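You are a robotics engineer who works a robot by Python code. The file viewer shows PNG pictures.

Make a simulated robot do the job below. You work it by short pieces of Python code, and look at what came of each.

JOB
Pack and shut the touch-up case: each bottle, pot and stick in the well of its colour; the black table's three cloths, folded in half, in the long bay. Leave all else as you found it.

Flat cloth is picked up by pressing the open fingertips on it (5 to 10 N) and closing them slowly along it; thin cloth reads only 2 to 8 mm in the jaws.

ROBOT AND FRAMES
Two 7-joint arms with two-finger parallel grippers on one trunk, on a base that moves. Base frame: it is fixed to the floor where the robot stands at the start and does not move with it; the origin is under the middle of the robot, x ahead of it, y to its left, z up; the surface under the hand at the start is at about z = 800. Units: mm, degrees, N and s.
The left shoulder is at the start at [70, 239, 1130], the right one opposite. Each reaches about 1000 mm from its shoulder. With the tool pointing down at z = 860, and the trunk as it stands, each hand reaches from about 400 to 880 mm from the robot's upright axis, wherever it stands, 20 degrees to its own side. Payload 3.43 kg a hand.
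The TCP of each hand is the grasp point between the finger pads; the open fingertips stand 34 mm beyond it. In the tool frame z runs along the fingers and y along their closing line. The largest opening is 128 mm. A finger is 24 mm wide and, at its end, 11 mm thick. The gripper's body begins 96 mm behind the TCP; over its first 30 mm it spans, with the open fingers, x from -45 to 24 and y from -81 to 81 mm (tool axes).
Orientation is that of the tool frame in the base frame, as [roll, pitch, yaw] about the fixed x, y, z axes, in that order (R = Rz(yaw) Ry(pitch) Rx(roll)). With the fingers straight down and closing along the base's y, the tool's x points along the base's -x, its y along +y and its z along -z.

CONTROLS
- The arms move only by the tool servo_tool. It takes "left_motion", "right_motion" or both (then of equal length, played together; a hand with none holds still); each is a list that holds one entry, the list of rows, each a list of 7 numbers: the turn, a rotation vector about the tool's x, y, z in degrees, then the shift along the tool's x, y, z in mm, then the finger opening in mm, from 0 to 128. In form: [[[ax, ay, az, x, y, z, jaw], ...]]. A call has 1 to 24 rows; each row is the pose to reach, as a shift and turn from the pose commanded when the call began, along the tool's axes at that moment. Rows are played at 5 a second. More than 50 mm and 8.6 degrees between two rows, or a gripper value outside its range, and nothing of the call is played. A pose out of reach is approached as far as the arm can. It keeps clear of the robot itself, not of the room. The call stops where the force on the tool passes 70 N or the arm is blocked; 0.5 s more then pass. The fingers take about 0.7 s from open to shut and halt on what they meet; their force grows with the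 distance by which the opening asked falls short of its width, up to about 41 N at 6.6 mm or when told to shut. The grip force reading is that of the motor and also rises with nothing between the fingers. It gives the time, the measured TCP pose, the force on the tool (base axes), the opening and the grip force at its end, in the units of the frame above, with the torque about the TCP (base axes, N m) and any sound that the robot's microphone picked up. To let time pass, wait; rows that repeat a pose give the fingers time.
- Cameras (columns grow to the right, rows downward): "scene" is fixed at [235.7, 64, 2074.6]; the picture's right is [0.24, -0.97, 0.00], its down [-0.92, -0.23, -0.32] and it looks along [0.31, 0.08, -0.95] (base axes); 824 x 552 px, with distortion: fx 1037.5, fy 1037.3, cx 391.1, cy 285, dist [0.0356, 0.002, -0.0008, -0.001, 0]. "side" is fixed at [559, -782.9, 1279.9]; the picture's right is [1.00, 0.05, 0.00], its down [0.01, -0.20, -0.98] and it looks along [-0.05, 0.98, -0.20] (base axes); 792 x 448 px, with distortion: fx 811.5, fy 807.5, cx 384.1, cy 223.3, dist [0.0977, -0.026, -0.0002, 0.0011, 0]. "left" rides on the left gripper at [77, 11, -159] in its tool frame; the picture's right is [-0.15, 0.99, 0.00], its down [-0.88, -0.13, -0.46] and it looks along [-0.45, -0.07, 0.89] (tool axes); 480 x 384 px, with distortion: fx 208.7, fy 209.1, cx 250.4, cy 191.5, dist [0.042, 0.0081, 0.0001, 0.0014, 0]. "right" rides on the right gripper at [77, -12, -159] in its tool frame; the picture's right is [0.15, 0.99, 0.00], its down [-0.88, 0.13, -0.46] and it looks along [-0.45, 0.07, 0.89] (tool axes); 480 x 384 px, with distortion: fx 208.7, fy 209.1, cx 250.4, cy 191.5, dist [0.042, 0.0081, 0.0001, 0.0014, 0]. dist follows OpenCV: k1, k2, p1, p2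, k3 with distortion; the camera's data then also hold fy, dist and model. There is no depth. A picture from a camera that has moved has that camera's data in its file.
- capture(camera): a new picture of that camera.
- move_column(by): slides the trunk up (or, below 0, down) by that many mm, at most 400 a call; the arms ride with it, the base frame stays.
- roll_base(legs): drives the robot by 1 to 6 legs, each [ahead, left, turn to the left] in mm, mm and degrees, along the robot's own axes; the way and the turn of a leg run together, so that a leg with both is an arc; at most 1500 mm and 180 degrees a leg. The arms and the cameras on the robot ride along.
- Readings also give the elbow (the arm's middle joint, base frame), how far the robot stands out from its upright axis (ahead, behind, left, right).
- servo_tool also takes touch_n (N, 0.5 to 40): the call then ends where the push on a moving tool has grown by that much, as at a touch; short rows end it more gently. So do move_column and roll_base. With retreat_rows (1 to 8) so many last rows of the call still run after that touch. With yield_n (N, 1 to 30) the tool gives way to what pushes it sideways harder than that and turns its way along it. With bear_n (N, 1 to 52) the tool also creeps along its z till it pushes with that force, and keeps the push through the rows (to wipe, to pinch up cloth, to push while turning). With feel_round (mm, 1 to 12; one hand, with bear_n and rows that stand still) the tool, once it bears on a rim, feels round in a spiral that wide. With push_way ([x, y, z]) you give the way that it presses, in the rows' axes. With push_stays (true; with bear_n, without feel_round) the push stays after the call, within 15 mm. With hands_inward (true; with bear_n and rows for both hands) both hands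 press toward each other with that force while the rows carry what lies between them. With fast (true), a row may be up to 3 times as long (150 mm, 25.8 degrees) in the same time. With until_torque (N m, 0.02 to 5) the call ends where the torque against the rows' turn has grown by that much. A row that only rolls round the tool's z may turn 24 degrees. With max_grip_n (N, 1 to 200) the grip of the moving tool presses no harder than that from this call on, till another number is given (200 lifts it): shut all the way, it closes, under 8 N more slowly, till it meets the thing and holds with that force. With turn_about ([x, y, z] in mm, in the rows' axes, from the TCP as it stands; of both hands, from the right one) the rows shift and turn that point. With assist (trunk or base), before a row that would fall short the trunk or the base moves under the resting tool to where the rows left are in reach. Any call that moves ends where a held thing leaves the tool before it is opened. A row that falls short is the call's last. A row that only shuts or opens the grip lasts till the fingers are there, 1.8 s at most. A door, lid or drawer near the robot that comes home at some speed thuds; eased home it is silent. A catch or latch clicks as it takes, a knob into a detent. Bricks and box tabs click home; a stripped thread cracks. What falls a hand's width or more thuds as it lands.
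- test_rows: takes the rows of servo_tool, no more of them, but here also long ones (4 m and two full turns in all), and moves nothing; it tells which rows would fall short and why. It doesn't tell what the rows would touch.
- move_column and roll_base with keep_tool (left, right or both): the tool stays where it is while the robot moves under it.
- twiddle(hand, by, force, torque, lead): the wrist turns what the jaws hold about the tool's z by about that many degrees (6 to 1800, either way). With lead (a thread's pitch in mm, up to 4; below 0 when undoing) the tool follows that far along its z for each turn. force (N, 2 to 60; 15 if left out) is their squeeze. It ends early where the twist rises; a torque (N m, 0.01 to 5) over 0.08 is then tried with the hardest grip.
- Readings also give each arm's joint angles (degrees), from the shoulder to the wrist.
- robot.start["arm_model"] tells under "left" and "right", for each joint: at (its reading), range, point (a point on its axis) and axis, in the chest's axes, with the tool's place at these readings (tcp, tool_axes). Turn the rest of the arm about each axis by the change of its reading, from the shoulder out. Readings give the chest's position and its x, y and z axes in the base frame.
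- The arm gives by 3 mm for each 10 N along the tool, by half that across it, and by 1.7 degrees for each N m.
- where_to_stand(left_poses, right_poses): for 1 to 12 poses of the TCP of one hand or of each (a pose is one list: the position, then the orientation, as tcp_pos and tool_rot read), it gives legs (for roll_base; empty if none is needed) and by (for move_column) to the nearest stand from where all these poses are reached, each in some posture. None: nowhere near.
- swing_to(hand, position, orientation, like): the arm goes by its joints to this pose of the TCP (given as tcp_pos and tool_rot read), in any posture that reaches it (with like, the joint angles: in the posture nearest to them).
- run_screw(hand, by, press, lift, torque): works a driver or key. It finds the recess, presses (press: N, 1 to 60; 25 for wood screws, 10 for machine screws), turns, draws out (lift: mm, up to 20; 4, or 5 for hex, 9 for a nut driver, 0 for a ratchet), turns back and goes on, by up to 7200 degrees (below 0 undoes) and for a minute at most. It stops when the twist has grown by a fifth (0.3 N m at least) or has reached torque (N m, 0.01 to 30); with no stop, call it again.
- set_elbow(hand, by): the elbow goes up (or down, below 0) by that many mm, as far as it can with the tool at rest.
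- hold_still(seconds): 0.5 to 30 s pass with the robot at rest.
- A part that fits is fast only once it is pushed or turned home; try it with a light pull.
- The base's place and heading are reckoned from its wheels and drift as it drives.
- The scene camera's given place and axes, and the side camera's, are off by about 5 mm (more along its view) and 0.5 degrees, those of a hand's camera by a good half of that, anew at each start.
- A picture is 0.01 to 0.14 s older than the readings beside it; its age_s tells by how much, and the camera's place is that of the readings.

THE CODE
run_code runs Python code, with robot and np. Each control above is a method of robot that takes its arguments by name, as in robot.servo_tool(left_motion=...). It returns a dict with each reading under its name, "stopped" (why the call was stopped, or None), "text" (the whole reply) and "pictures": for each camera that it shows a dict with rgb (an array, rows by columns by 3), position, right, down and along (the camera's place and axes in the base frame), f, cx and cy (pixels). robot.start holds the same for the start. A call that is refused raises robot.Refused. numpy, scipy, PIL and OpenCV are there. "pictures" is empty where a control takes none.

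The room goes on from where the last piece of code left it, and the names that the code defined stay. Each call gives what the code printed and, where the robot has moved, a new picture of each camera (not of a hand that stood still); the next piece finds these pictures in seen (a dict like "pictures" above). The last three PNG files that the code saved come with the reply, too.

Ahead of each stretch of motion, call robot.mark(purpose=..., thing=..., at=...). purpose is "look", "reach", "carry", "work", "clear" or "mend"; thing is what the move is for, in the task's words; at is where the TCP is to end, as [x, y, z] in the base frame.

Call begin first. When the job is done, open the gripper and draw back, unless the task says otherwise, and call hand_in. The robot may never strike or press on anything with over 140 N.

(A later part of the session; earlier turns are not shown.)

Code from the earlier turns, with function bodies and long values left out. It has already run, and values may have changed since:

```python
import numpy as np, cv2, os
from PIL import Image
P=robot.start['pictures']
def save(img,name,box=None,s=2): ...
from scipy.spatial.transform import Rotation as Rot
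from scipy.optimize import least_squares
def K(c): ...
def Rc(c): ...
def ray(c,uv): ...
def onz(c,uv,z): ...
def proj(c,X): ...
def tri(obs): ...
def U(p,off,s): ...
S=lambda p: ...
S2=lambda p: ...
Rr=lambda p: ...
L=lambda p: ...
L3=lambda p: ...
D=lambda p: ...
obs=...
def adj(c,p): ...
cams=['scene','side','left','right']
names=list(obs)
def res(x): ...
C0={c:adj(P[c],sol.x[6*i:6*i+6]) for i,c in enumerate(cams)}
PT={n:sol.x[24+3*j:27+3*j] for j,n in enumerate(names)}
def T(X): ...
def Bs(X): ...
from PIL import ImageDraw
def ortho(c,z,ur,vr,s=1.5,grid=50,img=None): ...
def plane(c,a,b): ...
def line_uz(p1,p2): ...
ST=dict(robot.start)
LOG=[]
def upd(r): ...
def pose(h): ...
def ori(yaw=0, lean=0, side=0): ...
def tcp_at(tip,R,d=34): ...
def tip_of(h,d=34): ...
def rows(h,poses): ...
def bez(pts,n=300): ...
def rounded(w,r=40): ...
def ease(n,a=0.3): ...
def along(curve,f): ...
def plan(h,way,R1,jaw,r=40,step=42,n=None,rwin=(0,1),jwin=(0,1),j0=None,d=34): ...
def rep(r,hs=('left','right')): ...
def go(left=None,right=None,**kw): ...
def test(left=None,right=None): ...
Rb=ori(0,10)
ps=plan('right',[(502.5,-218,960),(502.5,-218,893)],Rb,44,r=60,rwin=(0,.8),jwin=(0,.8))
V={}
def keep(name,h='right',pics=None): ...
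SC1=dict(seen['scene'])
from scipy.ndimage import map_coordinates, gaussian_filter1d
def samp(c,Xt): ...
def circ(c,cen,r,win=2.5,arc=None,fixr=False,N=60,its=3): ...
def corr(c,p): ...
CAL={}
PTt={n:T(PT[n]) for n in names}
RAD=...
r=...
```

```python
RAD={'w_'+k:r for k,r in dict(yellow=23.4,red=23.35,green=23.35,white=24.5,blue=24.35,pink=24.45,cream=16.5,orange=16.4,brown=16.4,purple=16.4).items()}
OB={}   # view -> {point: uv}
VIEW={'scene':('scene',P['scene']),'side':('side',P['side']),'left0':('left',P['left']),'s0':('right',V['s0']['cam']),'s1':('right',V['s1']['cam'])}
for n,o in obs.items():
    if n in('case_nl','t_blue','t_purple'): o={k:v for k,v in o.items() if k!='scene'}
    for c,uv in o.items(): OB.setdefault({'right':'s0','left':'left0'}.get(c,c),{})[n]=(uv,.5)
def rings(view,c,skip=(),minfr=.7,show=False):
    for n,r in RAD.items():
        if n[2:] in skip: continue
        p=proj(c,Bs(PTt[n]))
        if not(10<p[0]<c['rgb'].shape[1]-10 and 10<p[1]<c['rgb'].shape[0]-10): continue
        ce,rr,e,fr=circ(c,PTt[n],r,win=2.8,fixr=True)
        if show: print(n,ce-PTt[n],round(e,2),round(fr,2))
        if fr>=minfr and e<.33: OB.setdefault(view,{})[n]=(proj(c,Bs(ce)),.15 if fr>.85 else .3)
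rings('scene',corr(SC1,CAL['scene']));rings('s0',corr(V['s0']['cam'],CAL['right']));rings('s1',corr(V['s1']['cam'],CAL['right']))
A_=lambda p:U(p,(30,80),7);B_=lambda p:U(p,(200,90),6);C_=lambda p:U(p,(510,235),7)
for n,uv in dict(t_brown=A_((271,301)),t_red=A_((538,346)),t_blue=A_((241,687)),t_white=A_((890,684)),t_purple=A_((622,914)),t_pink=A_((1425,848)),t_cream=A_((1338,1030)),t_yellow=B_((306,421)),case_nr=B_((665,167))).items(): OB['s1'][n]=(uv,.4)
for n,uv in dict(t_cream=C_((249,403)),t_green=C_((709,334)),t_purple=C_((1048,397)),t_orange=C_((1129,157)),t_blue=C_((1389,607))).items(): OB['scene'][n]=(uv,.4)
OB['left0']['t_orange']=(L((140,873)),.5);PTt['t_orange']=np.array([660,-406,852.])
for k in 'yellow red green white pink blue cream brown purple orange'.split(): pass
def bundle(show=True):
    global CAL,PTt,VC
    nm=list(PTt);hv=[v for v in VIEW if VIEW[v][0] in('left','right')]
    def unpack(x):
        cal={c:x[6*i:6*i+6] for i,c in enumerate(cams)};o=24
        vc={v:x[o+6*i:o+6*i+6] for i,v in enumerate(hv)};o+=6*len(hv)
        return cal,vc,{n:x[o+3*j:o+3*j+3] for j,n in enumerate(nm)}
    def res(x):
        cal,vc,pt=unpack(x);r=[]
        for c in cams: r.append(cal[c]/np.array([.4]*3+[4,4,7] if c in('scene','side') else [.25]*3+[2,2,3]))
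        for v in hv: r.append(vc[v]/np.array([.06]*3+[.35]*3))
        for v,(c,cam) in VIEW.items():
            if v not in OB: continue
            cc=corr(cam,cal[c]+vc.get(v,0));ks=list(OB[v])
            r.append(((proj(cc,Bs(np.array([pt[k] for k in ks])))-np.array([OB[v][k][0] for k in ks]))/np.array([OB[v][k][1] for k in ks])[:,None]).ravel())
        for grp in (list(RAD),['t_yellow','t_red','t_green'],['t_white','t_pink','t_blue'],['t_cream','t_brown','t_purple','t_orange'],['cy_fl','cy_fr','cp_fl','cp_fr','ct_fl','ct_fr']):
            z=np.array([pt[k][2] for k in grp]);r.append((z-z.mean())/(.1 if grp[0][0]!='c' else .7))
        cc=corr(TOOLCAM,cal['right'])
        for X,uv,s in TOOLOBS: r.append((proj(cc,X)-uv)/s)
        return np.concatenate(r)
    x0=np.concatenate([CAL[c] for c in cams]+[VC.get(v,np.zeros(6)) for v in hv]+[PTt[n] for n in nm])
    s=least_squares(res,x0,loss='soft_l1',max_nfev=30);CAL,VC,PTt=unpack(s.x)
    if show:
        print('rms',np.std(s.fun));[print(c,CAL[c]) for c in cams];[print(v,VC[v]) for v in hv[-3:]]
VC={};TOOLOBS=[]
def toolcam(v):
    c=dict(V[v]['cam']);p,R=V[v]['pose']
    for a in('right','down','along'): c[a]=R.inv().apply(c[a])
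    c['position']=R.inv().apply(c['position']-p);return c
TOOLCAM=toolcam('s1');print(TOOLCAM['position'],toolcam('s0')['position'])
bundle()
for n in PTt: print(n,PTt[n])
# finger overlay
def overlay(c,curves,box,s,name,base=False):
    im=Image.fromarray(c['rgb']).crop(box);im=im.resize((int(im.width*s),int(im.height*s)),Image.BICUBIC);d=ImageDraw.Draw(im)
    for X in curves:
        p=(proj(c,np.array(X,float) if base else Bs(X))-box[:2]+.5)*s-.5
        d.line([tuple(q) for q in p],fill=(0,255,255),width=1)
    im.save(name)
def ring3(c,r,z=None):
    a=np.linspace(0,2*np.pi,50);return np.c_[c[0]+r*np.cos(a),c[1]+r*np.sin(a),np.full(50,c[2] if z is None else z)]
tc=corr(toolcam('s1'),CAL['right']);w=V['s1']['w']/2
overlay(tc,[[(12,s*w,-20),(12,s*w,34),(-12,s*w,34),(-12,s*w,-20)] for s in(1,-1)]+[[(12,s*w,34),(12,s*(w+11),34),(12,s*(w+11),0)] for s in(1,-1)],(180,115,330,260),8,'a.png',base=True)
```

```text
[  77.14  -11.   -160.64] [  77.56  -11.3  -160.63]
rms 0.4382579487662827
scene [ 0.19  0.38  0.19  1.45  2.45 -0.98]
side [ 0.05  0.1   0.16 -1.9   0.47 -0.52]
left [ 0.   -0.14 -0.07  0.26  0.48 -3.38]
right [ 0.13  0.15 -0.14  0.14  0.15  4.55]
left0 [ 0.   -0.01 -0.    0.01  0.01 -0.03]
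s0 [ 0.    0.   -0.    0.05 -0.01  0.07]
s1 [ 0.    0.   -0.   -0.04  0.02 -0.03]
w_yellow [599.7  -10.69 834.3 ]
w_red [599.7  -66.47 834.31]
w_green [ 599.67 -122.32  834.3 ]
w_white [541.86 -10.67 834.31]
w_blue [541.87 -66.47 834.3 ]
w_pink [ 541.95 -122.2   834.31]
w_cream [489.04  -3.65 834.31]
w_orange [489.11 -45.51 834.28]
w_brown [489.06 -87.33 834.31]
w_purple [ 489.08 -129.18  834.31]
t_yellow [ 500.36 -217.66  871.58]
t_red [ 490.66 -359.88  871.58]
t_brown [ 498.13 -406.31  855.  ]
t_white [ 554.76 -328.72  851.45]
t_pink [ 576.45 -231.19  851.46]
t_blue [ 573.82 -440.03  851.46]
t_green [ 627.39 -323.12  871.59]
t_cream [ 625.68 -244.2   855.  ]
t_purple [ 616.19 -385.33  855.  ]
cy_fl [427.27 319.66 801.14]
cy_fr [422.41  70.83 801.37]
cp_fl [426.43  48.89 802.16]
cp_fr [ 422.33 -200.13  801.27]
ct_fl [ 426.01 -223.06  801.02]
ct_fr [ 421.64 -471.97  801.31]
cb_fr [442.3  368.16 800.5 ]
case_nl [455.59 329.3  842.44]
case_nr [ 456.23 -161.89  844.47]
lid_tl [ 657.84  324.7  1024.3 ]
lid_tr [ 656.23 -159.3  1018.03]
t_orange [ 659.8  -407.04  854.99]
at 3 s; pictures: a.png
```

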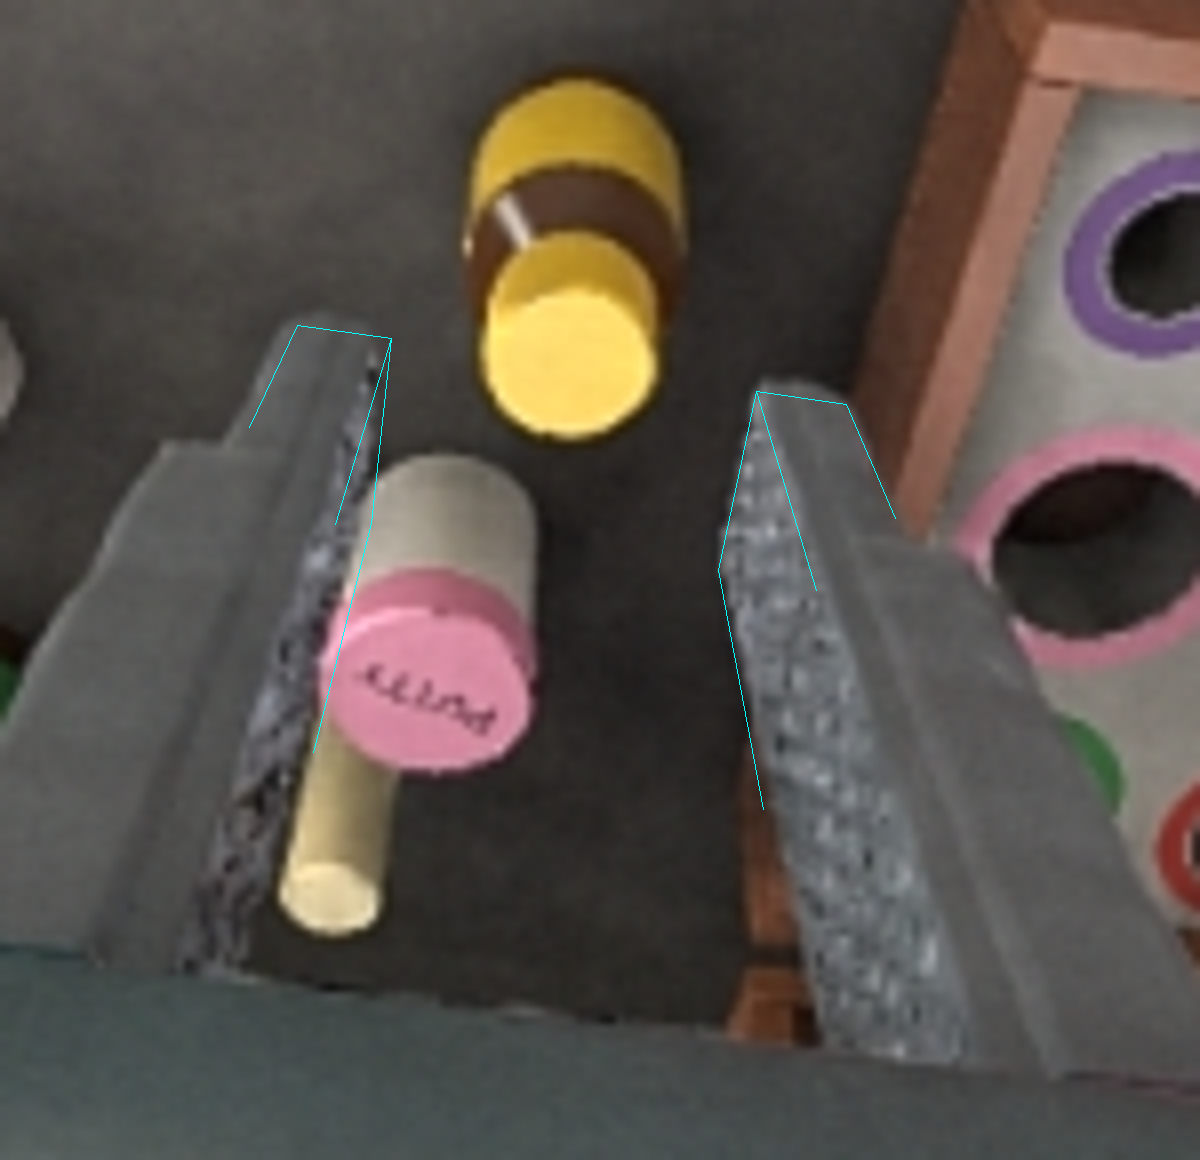

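```python
def cam_now(h='right'): return corr(seen[h],CAL[h])
c=corr(V['s1']['cam'],CAL['right'])
for n,r in dict(t_yellow=11.5,t_red=11.5,t_white=17.5,t_pink=17.5,t_blue=17.5,t_brown=8.5,t_cream=8.5,t_purple=8.5).items():
    print(n,circ(c,PTt[n],r,win=2))
cur=[]
for n in('t_yellow','t_red'):
    p=PTt[n];cur+=[ring3(p,11.5),ring3(p,11.5,p[2]-14),ring3(p,15.5,p[2]-28),ring3(p,15.5,800)]
for n in('t_white','t_blue','t_pink'):
    p=PTt[n];cur+=[ring3(p,17.5),ring3(p,17.5,p[2]-10),ring3(p,16.5,800)]
for n in('t_brown','t_cream','t_purple'):
    p=PTt[n];cur+=[ring3(p,8.5),ring3(p,8.5,800)]
overlay(c,cur,(40,85,280,240),7,'a.png')
```

```text
t_yellow (array([ 500.89, -217.82,  871.58]), np.float64(10.990511670574797), 0.2972473784242139, np.float64(0.9))
t_red (array([ 491.19, -359.98,  871.58]), np.float64(11.501785497559746), 0.18630940378223781, np.float64(0.9833333333333333))
t_white (array([ 555.04, -328.51,  851.45]), np.float64(18.082890638663876), 0.2392471627229384, np.float64(0.9166666666666666))
t_pink (array([ 576.88, -231.45,  851.46]), np.float64(17.9729407626649), 0.3235156400848297, np.float64(0.7833333333333333))
t_blue (array([ 575.07, -440.8 ,  851.46]), np.float64(18.094684911460366), 0.33480287030282413, np.float64(0.9))
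t_brown (array([ 498.65, -406.35,  855.  ]), np.float64(9.018530038266073), 0.17357627134675419, np.float64(0.9666666666666667))
t_cream (array([ 625.87, -244.08,  855.  ]), np.float64(9.119677053548289), 0.3007799283600692, np.float64(0.95))
t_purple (array([ 616.92, -385.67,  855.  ]), np.float64(9.23258249430842), 0.27011940007058716, np.float64(0.95))
at 3 s; pictures: a.png
```

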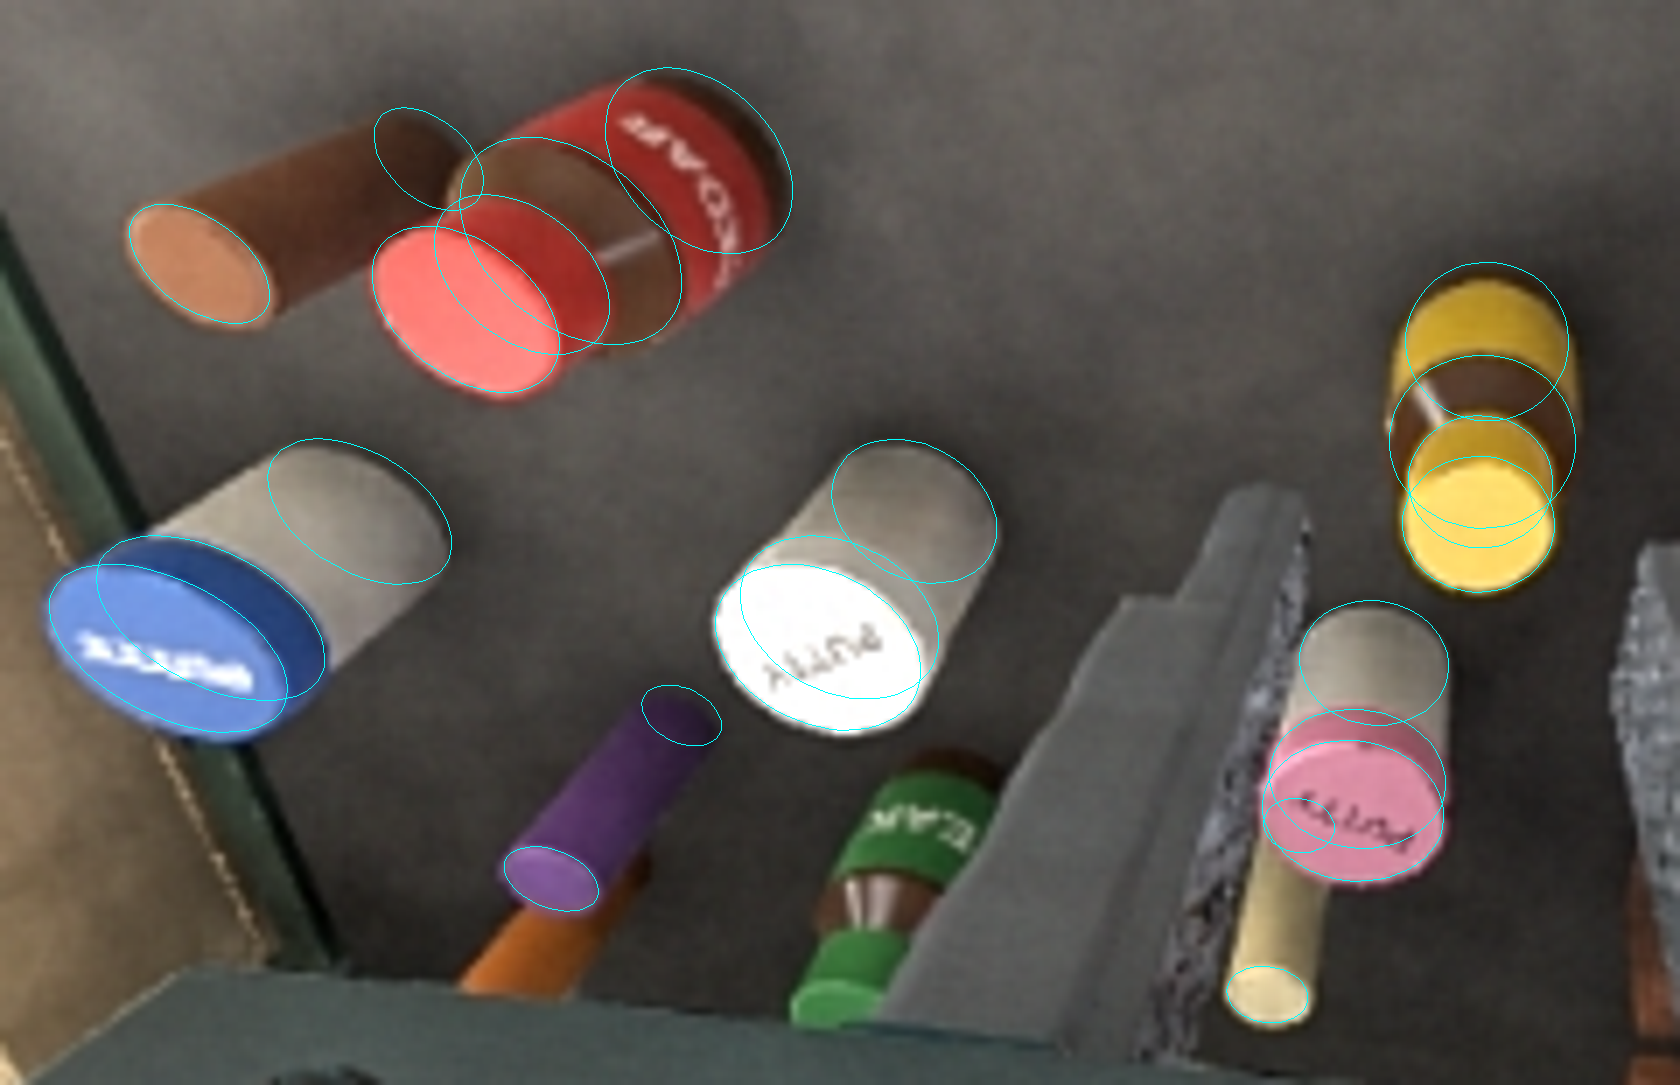

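```python
np.set_printoptions(precision=1,suppress=True)
ZT=800.
HELD={}
def grip(name,xy,top,depth,R,w_open,fN=16):
    zt=R.apply([0,0,1]);zt=T(zt);tip=np.array([xy[0],xy[1],top-depth])+np.r_[zt[:2]/-zt[2]*depth/2,0]
    ps=plan('right',[tip],R,w_open,step=18)
    ps.append((ps[-1][0],R,0))
    r=go(right=ps,max_grip_n=fN)
    HELD.update(name=name,off=tip_of('right')-np.array([xy[0],xy[1],ZT]),R=R,top=top-ZT,w=ST['right_width'])
    return r
def carry(name,well,zclear,hover=9,via=None,r=30):
    off=HELD['off'];t=tip_of('right');w=PTt['w_'+well];end=np.array([w[0],w[1],w[2]+hover])+off
    robot.mark(purpose="carry",thing=name,at=list(tcp_at(np.array([w[0],w[1],807])+off,HELD['R'])))
    zc=zclear+off[2]
    way=[(t[0],t[1],zc)]+([(via[0],via[1],zc)] if via else [])+[(end[0],end[1],zc),end]
    ps=plan('right',way,HELD['R'],0,r=r,j0=0,step=38)
    return go(right=ps)
r=grip('yellow bottle',(500.7,-217.8),871.6,13,Rb,34)
if 18<ST['right_width']<26: carry('yellow bottle','yellow',885)
print(HELD)
```

```text
t 5.0 stopped None []
right tip [ 502.  -218.3  858.9] rot [-179.9, 9.8, -161.6] w 22.1 grip 15.6 F [-0.3  0.5  0.7] J [97.3, 26.0, -99.5, 117.0, -96.7, 78.5, -106.4]
t 7.8 stopped None []
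right tip [601.1 -11.1 902.5] rot [179.8, 10.1, -161.7] w 22.1 grip 15.4 F [-0.3  0.3  0.5] J [99.9, -4.3, -96.0, 86.0, -89.3, 80.5, -107.8]
{'name': 'yellow bottle', 'off': array([ 1.3, -0.5, 58.9]), 'R': Rotation.from_matrix(array([[-0.9, -0.3,  0.2],
                            [-0.3,  0.9,  0.1],
                            [-0.2,  0. , -1. ]])), 'top': 71.60000000000002, 'w': 22.1}
at 8 s; pictures: scene, right, side
```

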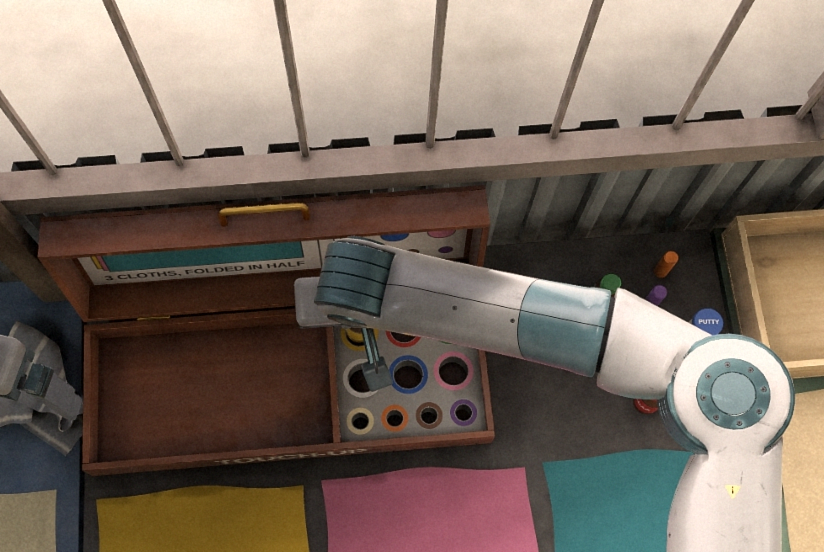

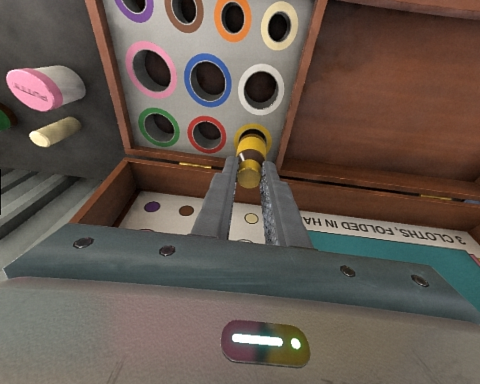

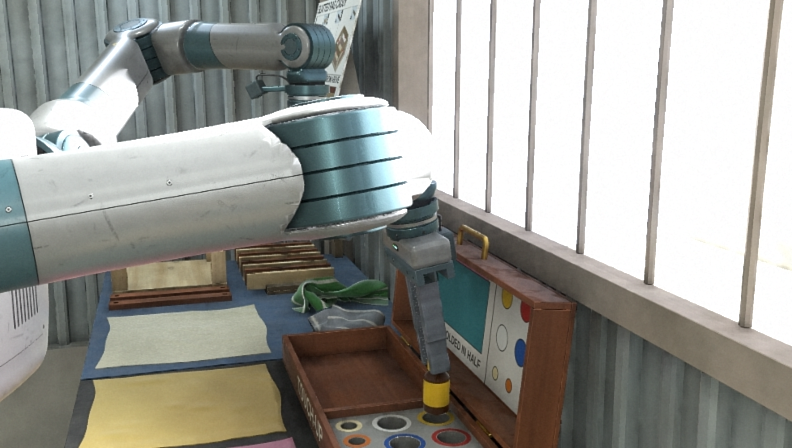

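```python
np.set_printoptions(precision=2,suppress=True)
keep('s2');VIEW['s2']=('right',V['s2']['cam'])
c=cam_now();rings('s2',c,skip=('yellow',),show=True)
bundle()
for n in RAD: print(n,PTt[n])
c=corr(seen['right'],CAL['right']+VC['s2'])
def held_model(kind):
    b=tip_of('right')-HELD['off'];H=HELD['top']
    if kind=='bottle': return b,[ring3(b,16),ring3(b,16,b[2]+44),ring3(b,11.2,b[2]+H),ring3(b,11.2,b[2]+H-14)]
    if kind=='pot': return b,[ring3(b,17),ring3(b,17.8,b[2]+H),ring3(b,17.8,b[2]+H-10)]
    return b,[ring3(b,9),ring3(b,9,b[2]+H)]
b,cur=held_model('bottle');print('bottom',b)
w=PTt['w_yellow'];cur+=[ring3(w,17),ring3(w,23.4)]
overlay(c,cur,(210,110,295,200),12,'a.png')
overlay(corr(seen['side'],CAL['side']),cur,(400,350,475,435),12,'b.png')
save(seen['right']['rgb'],'c.png',(210,110,295,200),12)
```

```text
w_red [0.44 0.91 0.  ] 0.17 1.0
w_green [0.66 0.71 0.  ] 0.2 1.0
w_white [0.33 1.07 0.  ] 0.11 1.0
w_blue [0.36 0.98 0.  ] 0.11 1.0
w_pink [0.43 0.57 0.  ] 0.2 1.0
w_cream [0.23 1.1  0.  ] 0.1 1.0
w_orange [0.14 0.96 0.  ] 0.12 0.75
rms 0.4440001786425836
scene [ 0.2   0.33  0.18  2.08  3.01 -3.54]
side [ 0.07  0.07  0.16 -2.24  0.1  -1.42]
left [ 0.05 -0.1  -0.08  0.65  0.08 -5.17]
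right [ 0.13  0.22 -0.13 -0.11 -0.31  3.66]
s0 [ 0.    0.01 -0.01  0.04  0.06 -0.06]
s1 [-0.01  0.02 -0.    0.15  0.12 -0.04]
s2 [ 0.01 -0.02  0.   -0.21 -0.22  0.14]
w_yellow [599.08  -9.99 834.63]
w_red [599.08 -65.86 834.63]
w_green [ 599.16 -121.8   834.63]
w_white [541.14  -9.98 834.63]
w_blue [541.19 -65.86 834.61]
w_pink [ 541.3  -121.78  834.64]
w_cream [488.24  -2.96 834.63]
w_orange [488.3  -44.93 834.6 ]
w_brown [488.3  -86.83 834.62]
w_purple [ 488.33 -128.75  834.63]
bottom [599.87 -10.65 843.63]
at 8 s; pictures: a.png, b.png, c.png
```

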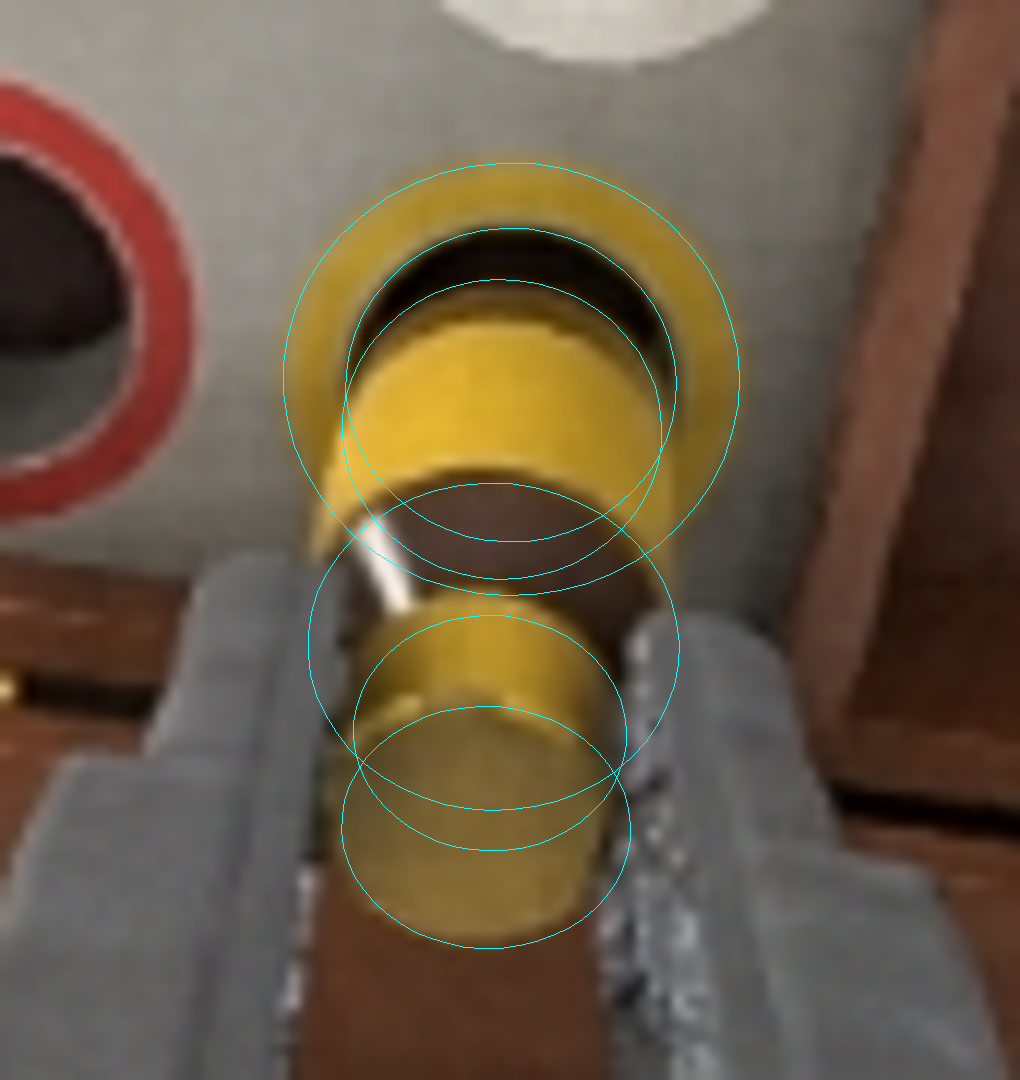

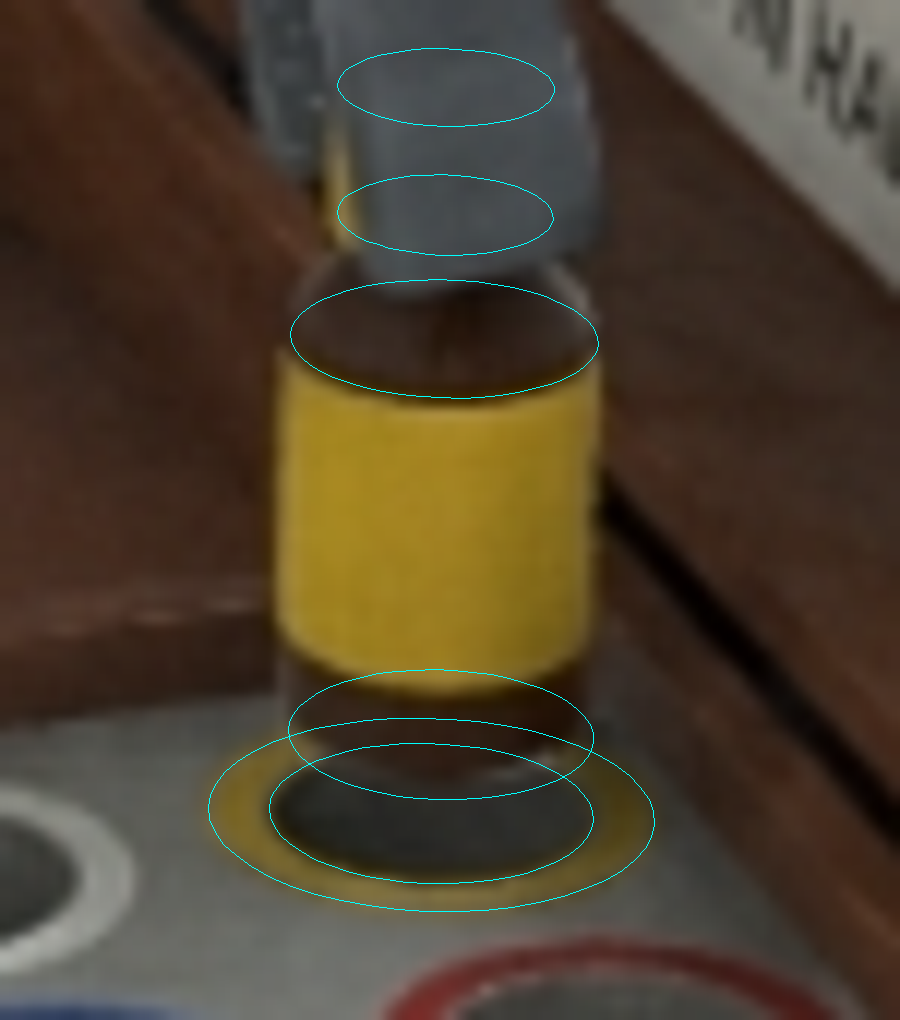

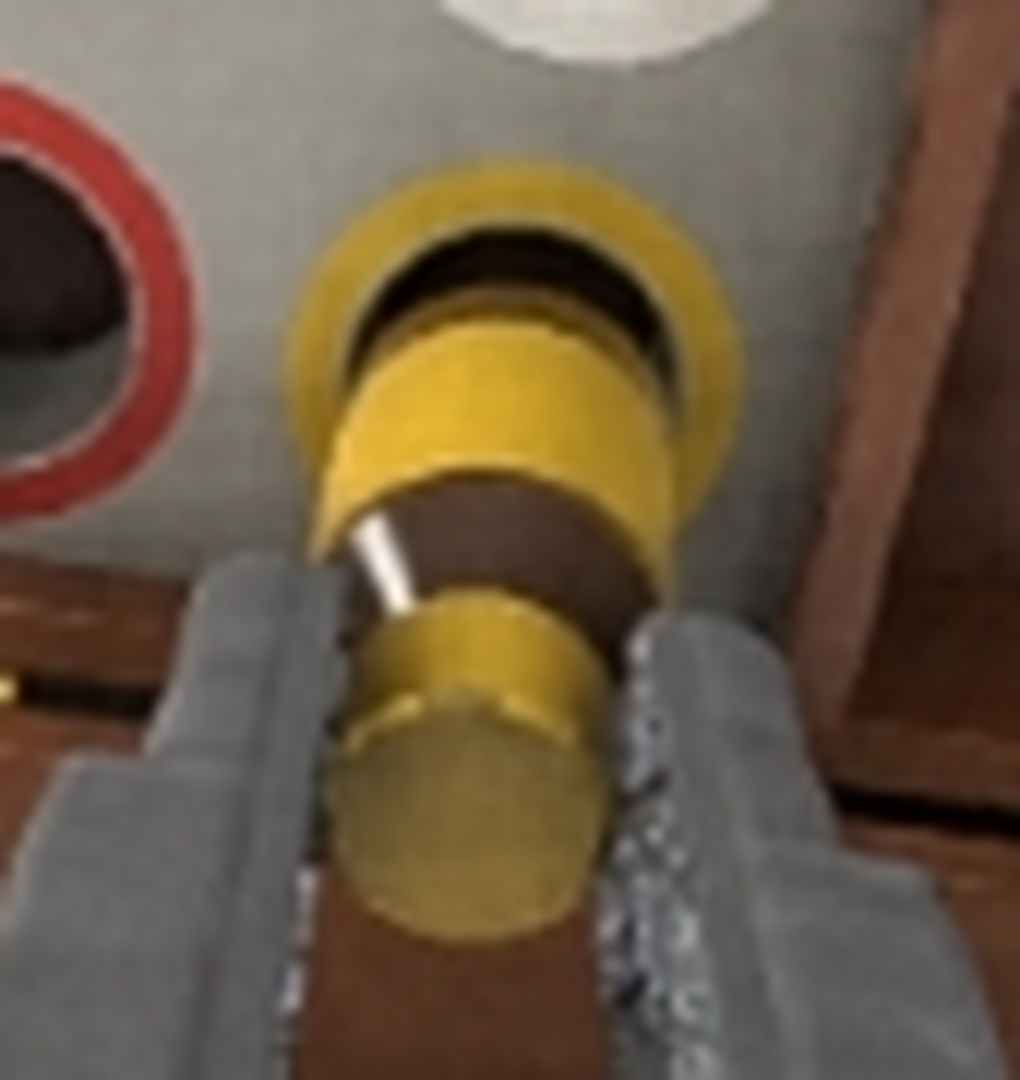

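```python
np.set_printoptions(precision=1,suppress=True)
def lower(du,dv,zb=803,touch=4):
    t=tip_of('right');R=HELD['R'];z1=zb+HELD['off'][2];n=int(np.ceil((t[2]-z1)/5))
    ps=[(tcp_at((t[0]+du,t[1]+dv,z),R),R,0) for z in np.linspace(t[2],z1,n+1)[1:]]
    r=go(right=ps,touch_n=touch);b=tip_of('right')-HELD['off'];print('bottom',b);return b
b=lower(-0.4,0.5)
```

```text
t 10.4 stopped stopped in row 9 (right hand): the force on the tool changed by as much as was asked; the commanded pose now lies on the row's line, as far along as the tool got []
right tip [600.5 -11.  864.8] rot [179.7, 10.0, -161.7] w 22.1 grip 15.4 F [-0.7  1.4  1.1] J [97.0, -4.4, -98.2, 86.4, -92.1, 78.3, -106.9]
bottom [599.2 -10.5 805.9]
at 10 s; pictures: scene, right, side
```

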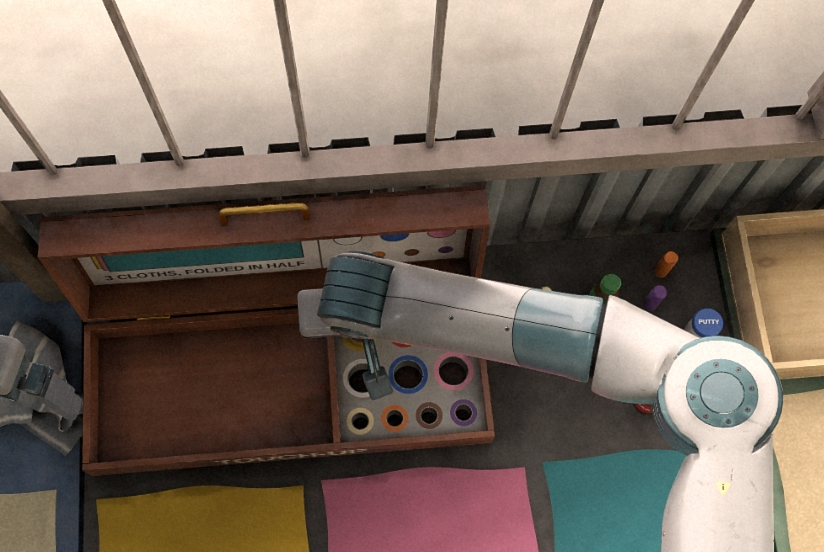

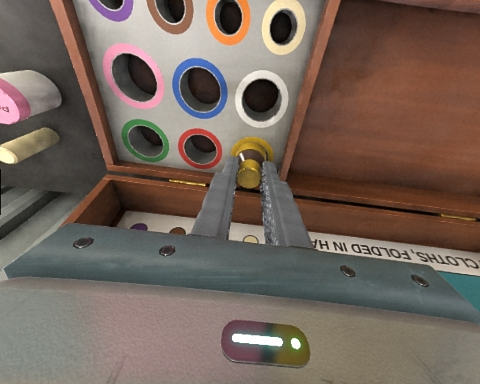

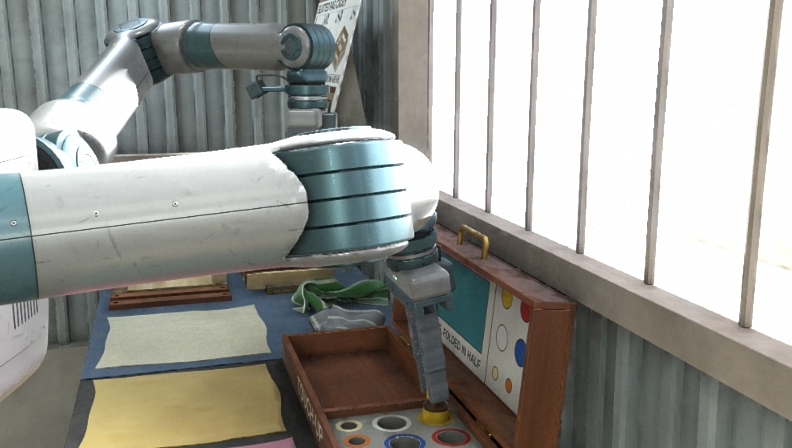

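```python
def next_item(name,key,R,w_rel,w_open,depth,zclear=905,hover=14):
    p,R0=pose('right');t=tip_of('right')
    robot.mark(purpose="clear",thing=HELD['name'],at=list(p))
    go(right=[(p,R0,w_rel)])
    it=PTt['t_'+key];zt=T(R.apply([0,0,1]));o=zt[:2]/-zt[2]*depth/2
    end=np.array([it[0]+o[0],it[1]+o[1],it[2]+hover])
    robot.mark(purpose="reach",thing=name,at=list(tcp_at(np.r_[end[:2],it[2]-depth],R)))
    ps=plan('right',[(t[0],t[1],zclear),(end[0],end[1],zclear),end],R,w_open,r=22,rwin=(.15,.9),jwin=(.2,.9),j0=w_rel,step=45)
    return go(right=ps)
def look_item(key,r,view,box=45):
    keep(view);c=cam_now();it=PTt['t_'+key]
    ce,rr,e,fr=circ(c,it,r,win=2.5);print(key,'prior',it,'fit',ce,round(rr,2),round(e,2),round(fr,2))
    p=proj(c,Bs(ce));overlay(c,[ring3(ce,rr),ring3(ce,{11.2:16,17.9:17,9:9}[r],800)],(int(p[0])-box,int(p[1])-box,int(p[0])+box,int(p[1])+box-15),8,'a.png')
    return ce
next_item('red bottle','red',Rb,34,36,13,zclear=910)
ce=look_item('red',11.2,'s3')
```

```text
t 10.7 stopped None []
right tip [600.6 -11.5 864.5] rot [-179.9, 9.9, -161.6] w 34.0 grip 0.2 F [-0.6  0.6  0.6] J [97.1, -4.6, -98.3, 86.1, -92.1, 78.6, -107.0]
t 13.8 stopped None []
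right tip [ 490.4 -359.   886.7] rot [-179.9, 10.3, -161.8] w 37.0 grip 0.0 F [-0.1  0.3  1. ] J [99.8, 43.8, -99.1, 117.2, -93.5, 78.9, -124.3]
red prior [ 490.  -359.8  871.7] fit [ 491.4 -358.6  871.7] 10.61 0.33 0.43
at 14 s; pictures: scene, right, side, a.png
```

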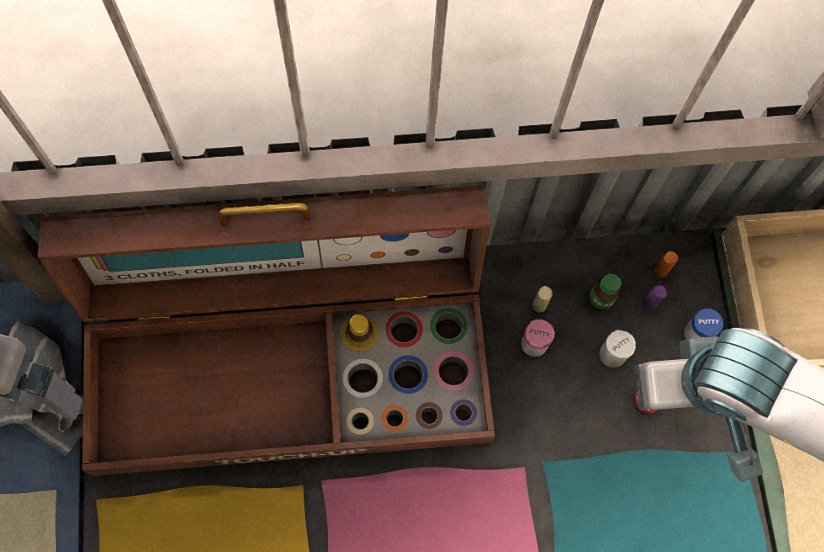

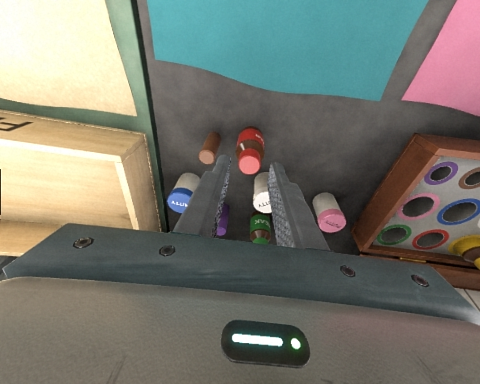

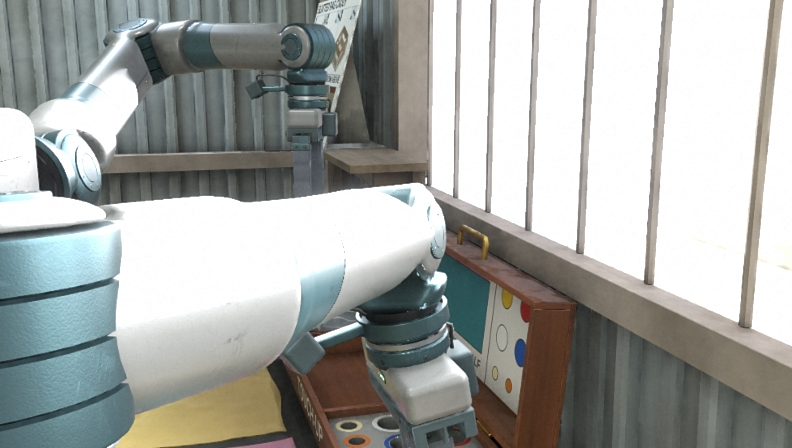

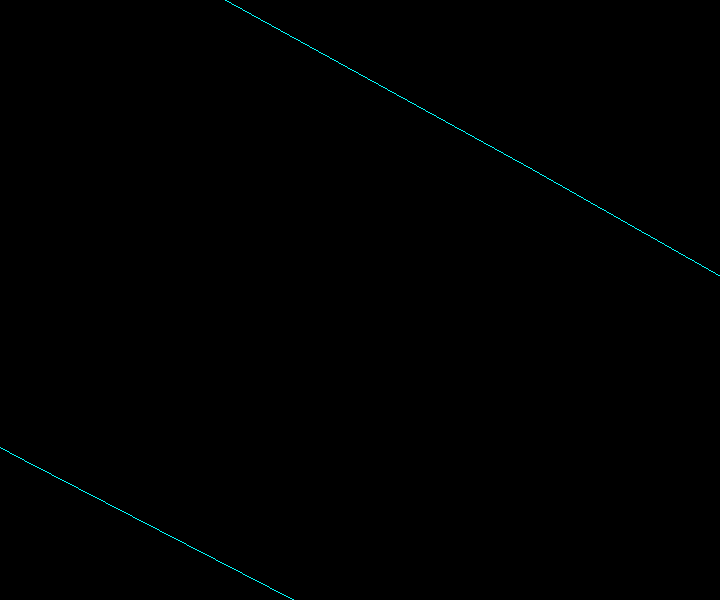

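```python
print(LOG[-1]['pictures'].keys())
def fresh(h='right'):
    return robot.capture(camera=h)['pictures'][h]
def look_item(key,r,view,box=45,pic=None):
    pic=pic or fresh();keep(view,pics={'right':pic});c=corr(pic,CAL['right']);it=PTt['t_'+key]
    ce,rr,e,fr=circ(c,it,r,win=2.5);print(key,'prior',it,'fit',ce,round(rr,2),round(e,2),round(fr,2))
    p=proj(c,Bs(ce));overlay(c,[ring3(ce,rr),ring3(ce,{11.2:16,17.9:17,9:9}[r],800)],(int(p[0])-box,int(p[1])-box,int(p[0])+box,int(p[1])+box-15),8,'a.png')
    return ce,e,fr
ce,e,fr=look_item('red',11.2,'s3',pic=seen['right'])
c=cam_now();VIEW['s3']=('right',V['s3']['cam']);np.set_printoptions(precision=2,suppress=True)
rings('s3',c,skip=('yellow',),show=True)
def tops(view,c,keys,minfr=.8):
    for k in keys:
        r={'yellow':11.2,'red':11.2,'green':11.2,'white':17.9,'pink':17.9,'blue':17.9}.get(k,9)
        ce,rr,e,fr=circ(c,PTt['t_'+k],r,win=2.5);print(k,ce-PTt['t_'+k],round(rr,2),round(e,2),round(fr,2))
        if fr>=minfr and abs(rr-r)<.6: OB.setdefault(view,{})['t_'+k]=(proj(c,Bs(ce)),.25)
tops('s3',c,['red','pink','brown','blue'])
tops('s1',corr(V['s1']['cam'],CAL['right']),['red','yellow','pink','brown','blue','white','cream','purple'])
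tops('scene',corr(seen['scene'],CAL['scene']),['green','pink','blue','white','cream','purple','orange'])
tops('s2',corr(V['s2']['cam'],CAL['right']),['pink','cream'])
bundle()
for n in PTt:
    if n[0] in 'wt': print(n,PTt[n])
```

```text
dict_keys([])
red prior [ 490.  -359.8  871.7] fit [ 490.9 -360.1  871.7] 10.72 0.18 0.95
w_red [-0.79 -1.44  0.  ] 0.27 0.98
w_green [-0.61 -0.92  0.  ] 0.25 0.85
w_blue [-0.68 -1.46  0.  ] 0.27 0.83
w_pink [-0.31 -0.73  0.  ] 0.31 0.72
w_purple [-0.29 -1.18  0.  ] 0.19 0.9
red [ 0.86 -0.28  0.  ] 10.72 0.18 0.95
pink [-0.13 -0.82  0.  ] 18.01 0.26 0.77
brown [-0.02 -0.82  0.  ] 8.76 0.22 0.87
blue [ 0.63 -0.39  0.  ] 17.93 0.26 0.58
red [ 0.4  -0.35  0.  ] 11.5 0.18 0.98
yellow [ 0.42 -0.48  0.  ] 10.99 0.3 0.9
pink [ 0.32 -0.58  0.  ] 17.99 0.32 0.78
brown [ 0.38 -0.3   0.  ] 9.03 0.17 0.97
blue [ 1.02 -0.99  0.  ] 18.08 0.33 0.88
white [ 0.13 -0.06  0.  ] 18.11 0.24 0.93
cream [ 0.04 -0.17  0.  ] 9.13 0.28 0.92
purple [ 0.53 -0.56  0.  ] 9.24 0.27 0.95
green [ 0.39 -0.86  0.  ] 11.24 0.26 0.68
pink [-0.41 -0.11  0.  ] 17.84 0.23 0.88
blue [-0.52  0.25  0.  ] 17.7 0.25 0.82
white [-0.47  0.54  0.  ] 17.96 0.26 0.85
cream [0.08 0.28 0.  ] 8.99 0.28 0.88
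purple [-0.53  0.41  0.  ] 9.02 0.21 0.65
orange [-0.4   0.22  0.  ] 8.7 0.24 0.8
pink [ 0.39 -0.3   0.  ] 18.0 0.19 0.78
cream [0.65 0.65 0.  ] 9.18 0.27 0.87
rms 0.4528209910938588
scene [ 0.21  0.36  0.11  1.01  3.02 -4.51]
side [ 0.06  0.03  0.13 -1.41  0.03 -1.85]
left [ 0.07 -0.06 -0.1   0.83  0.09 -5.58]
right [ 0.11  0.27 -0.09 -0.27 -0.26  3.86]
s1 [0.01 0.01 0.01 0.06 0.02 0.07]
s2 [ 0.01 -0.02 -0.   -0.22 -0.16  0.11]
s3 [-0.01  0.02  0.03  0.14  0.02 -0.04]
w_yellow [599.42  -9.8  834.33]
w_red [599.45 -65.75 834.32]
w_green [ 599.53 -121.72  834.34]
w_white [541.45  -9.84 834.34]
w_blue [541.51 -65.77 834.31]
w_pink [ 541.63 -121.71  834.36]
w_cream [488.5   -2.82 834.34]
w_orange [488.57 -44.84 834.31]
w_brown [488.57 -86.78 834.33]
w_purple [ 488.63 -128.76  834.32]
t_yellow [ 500.24 -217.59  871.74]
t_red [ 490.74 -359.82  871.74]
t_brown [ 498.27 -406.79  854.16]
t_white [ 554.35 -328.21  851.61]
t_pink [ 576.03 -230.9   851.61]
t_blue [ 573.71 -440.02  851.63]
t_green [ 627.6  -322.91  871.74]
t_cream [ 626.21 -243.79  854.17]
t_purple [ 616.88 -385.86  854.18]
t_orange [ 660.23 -407.15  854.17]
at 14 s; pictures: a.png
```

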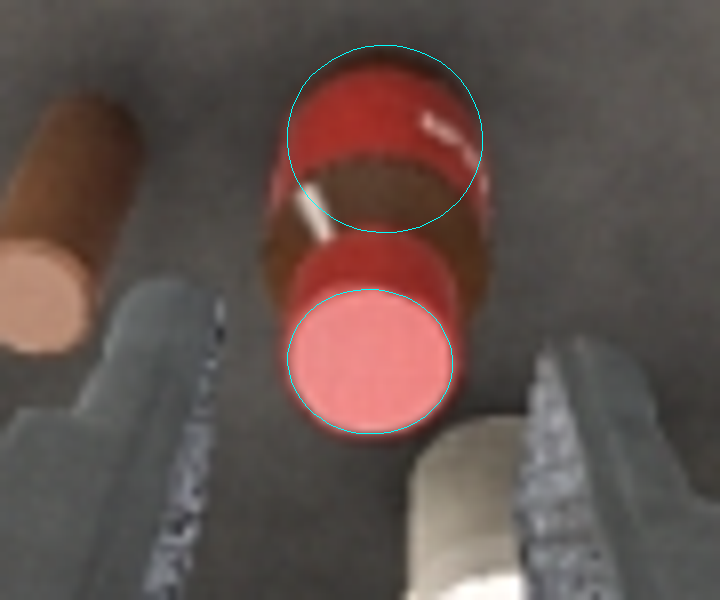

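```python
np.set_printoptions(precision=1,suppress=True)
def check(kind,well,view,skip=()):
    pic=fresh();keep(view,pics={'right':pic});VIEW[view]=('right',pic);c=corr(pic,CAL['right'])
    ds=[]
    for n,r in RAD.items():
        if n[2:] in skip or n[2:]==well: continue
        p=proj(c,Bs(PTt[n]))
        if not(10<p[0]<470 and 10<p[1]<240): continue
        ce,rr,e,fr=circ(c,PTt[n],r,win=2.8,fixr=True)
        if fr>=.7 and e<.33: ds.append(ce-PTt[n]);OB.setdefault(view,{})[n]=(proj(c,Bs(ce)),.15 if fr>.85 else .3)
    d=np.median(ds,0) if ds else np.zeros(3)
    w=PTt['w_'+well]+d;b,cur=held_model(kind);ri={'bottle':17,'pot':18,'stick':10}[kind]
    with np.printoptions(precision=2): print('rings seen',len(ds),'shift',d,'well',w,'model bottom',b,'-> move',(w-b)[:2])
    cur+=[ring3(w,ri),ring3(w,ri+6.4)];p=proj(c,Bs(w)).astype(int)
    overlay(c,cur,(p[0]-40,p[1]-30,p[0]+36,p[1]+55),10,'a.png')
    cs=corr(fresh('side'),CAL['side']);p=proj(cs,Bs(w)).astype(int)
    if p[1]<465: overlay(cs,cur,(p[0]-35,p[1]-70,p[0]+35,p[1]+15),9,'b.png')
    return (w-b)[:2]
r=grip('red bottle',(490.8,-360.0),871.7,13,Rb,33);HELD['off'][1]=0
if 18<ST['right_width']<26:
    carry('red bottle','red',888);mv=check('bottle','red','s4',skip=('yellow',))
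```

```text
t 15.7 stopped None []
right tip [ 491.3 -359.9  858. ] rot [-179.9, 9.7, -161.8] w 22.1 grip 15.1 F [-0.3  0.4  0.1] J [97.0, 43.5, -100.0, 116.6, -96.1, 77.5, -124.3]
t 19.2 stopped None []
right tip [599.3 -65.1 902.5] rot [179.8, 10.2, -161.8] w 22.1 grip 15.3 F [-0.5  0.4  0.3] J [100.4, 2.4, -96.9, 91.0, -89.4, 79.7, -109.4]
rings seen 8 shift [0.12 0.12 0.  ] well [599.57 -65.64 834.32] model bottom [598.77 -65.06 844.55] -> move [ 0.8  -0.58]
at 19 s; pictures: scene, right, side, a.png, b.png
```

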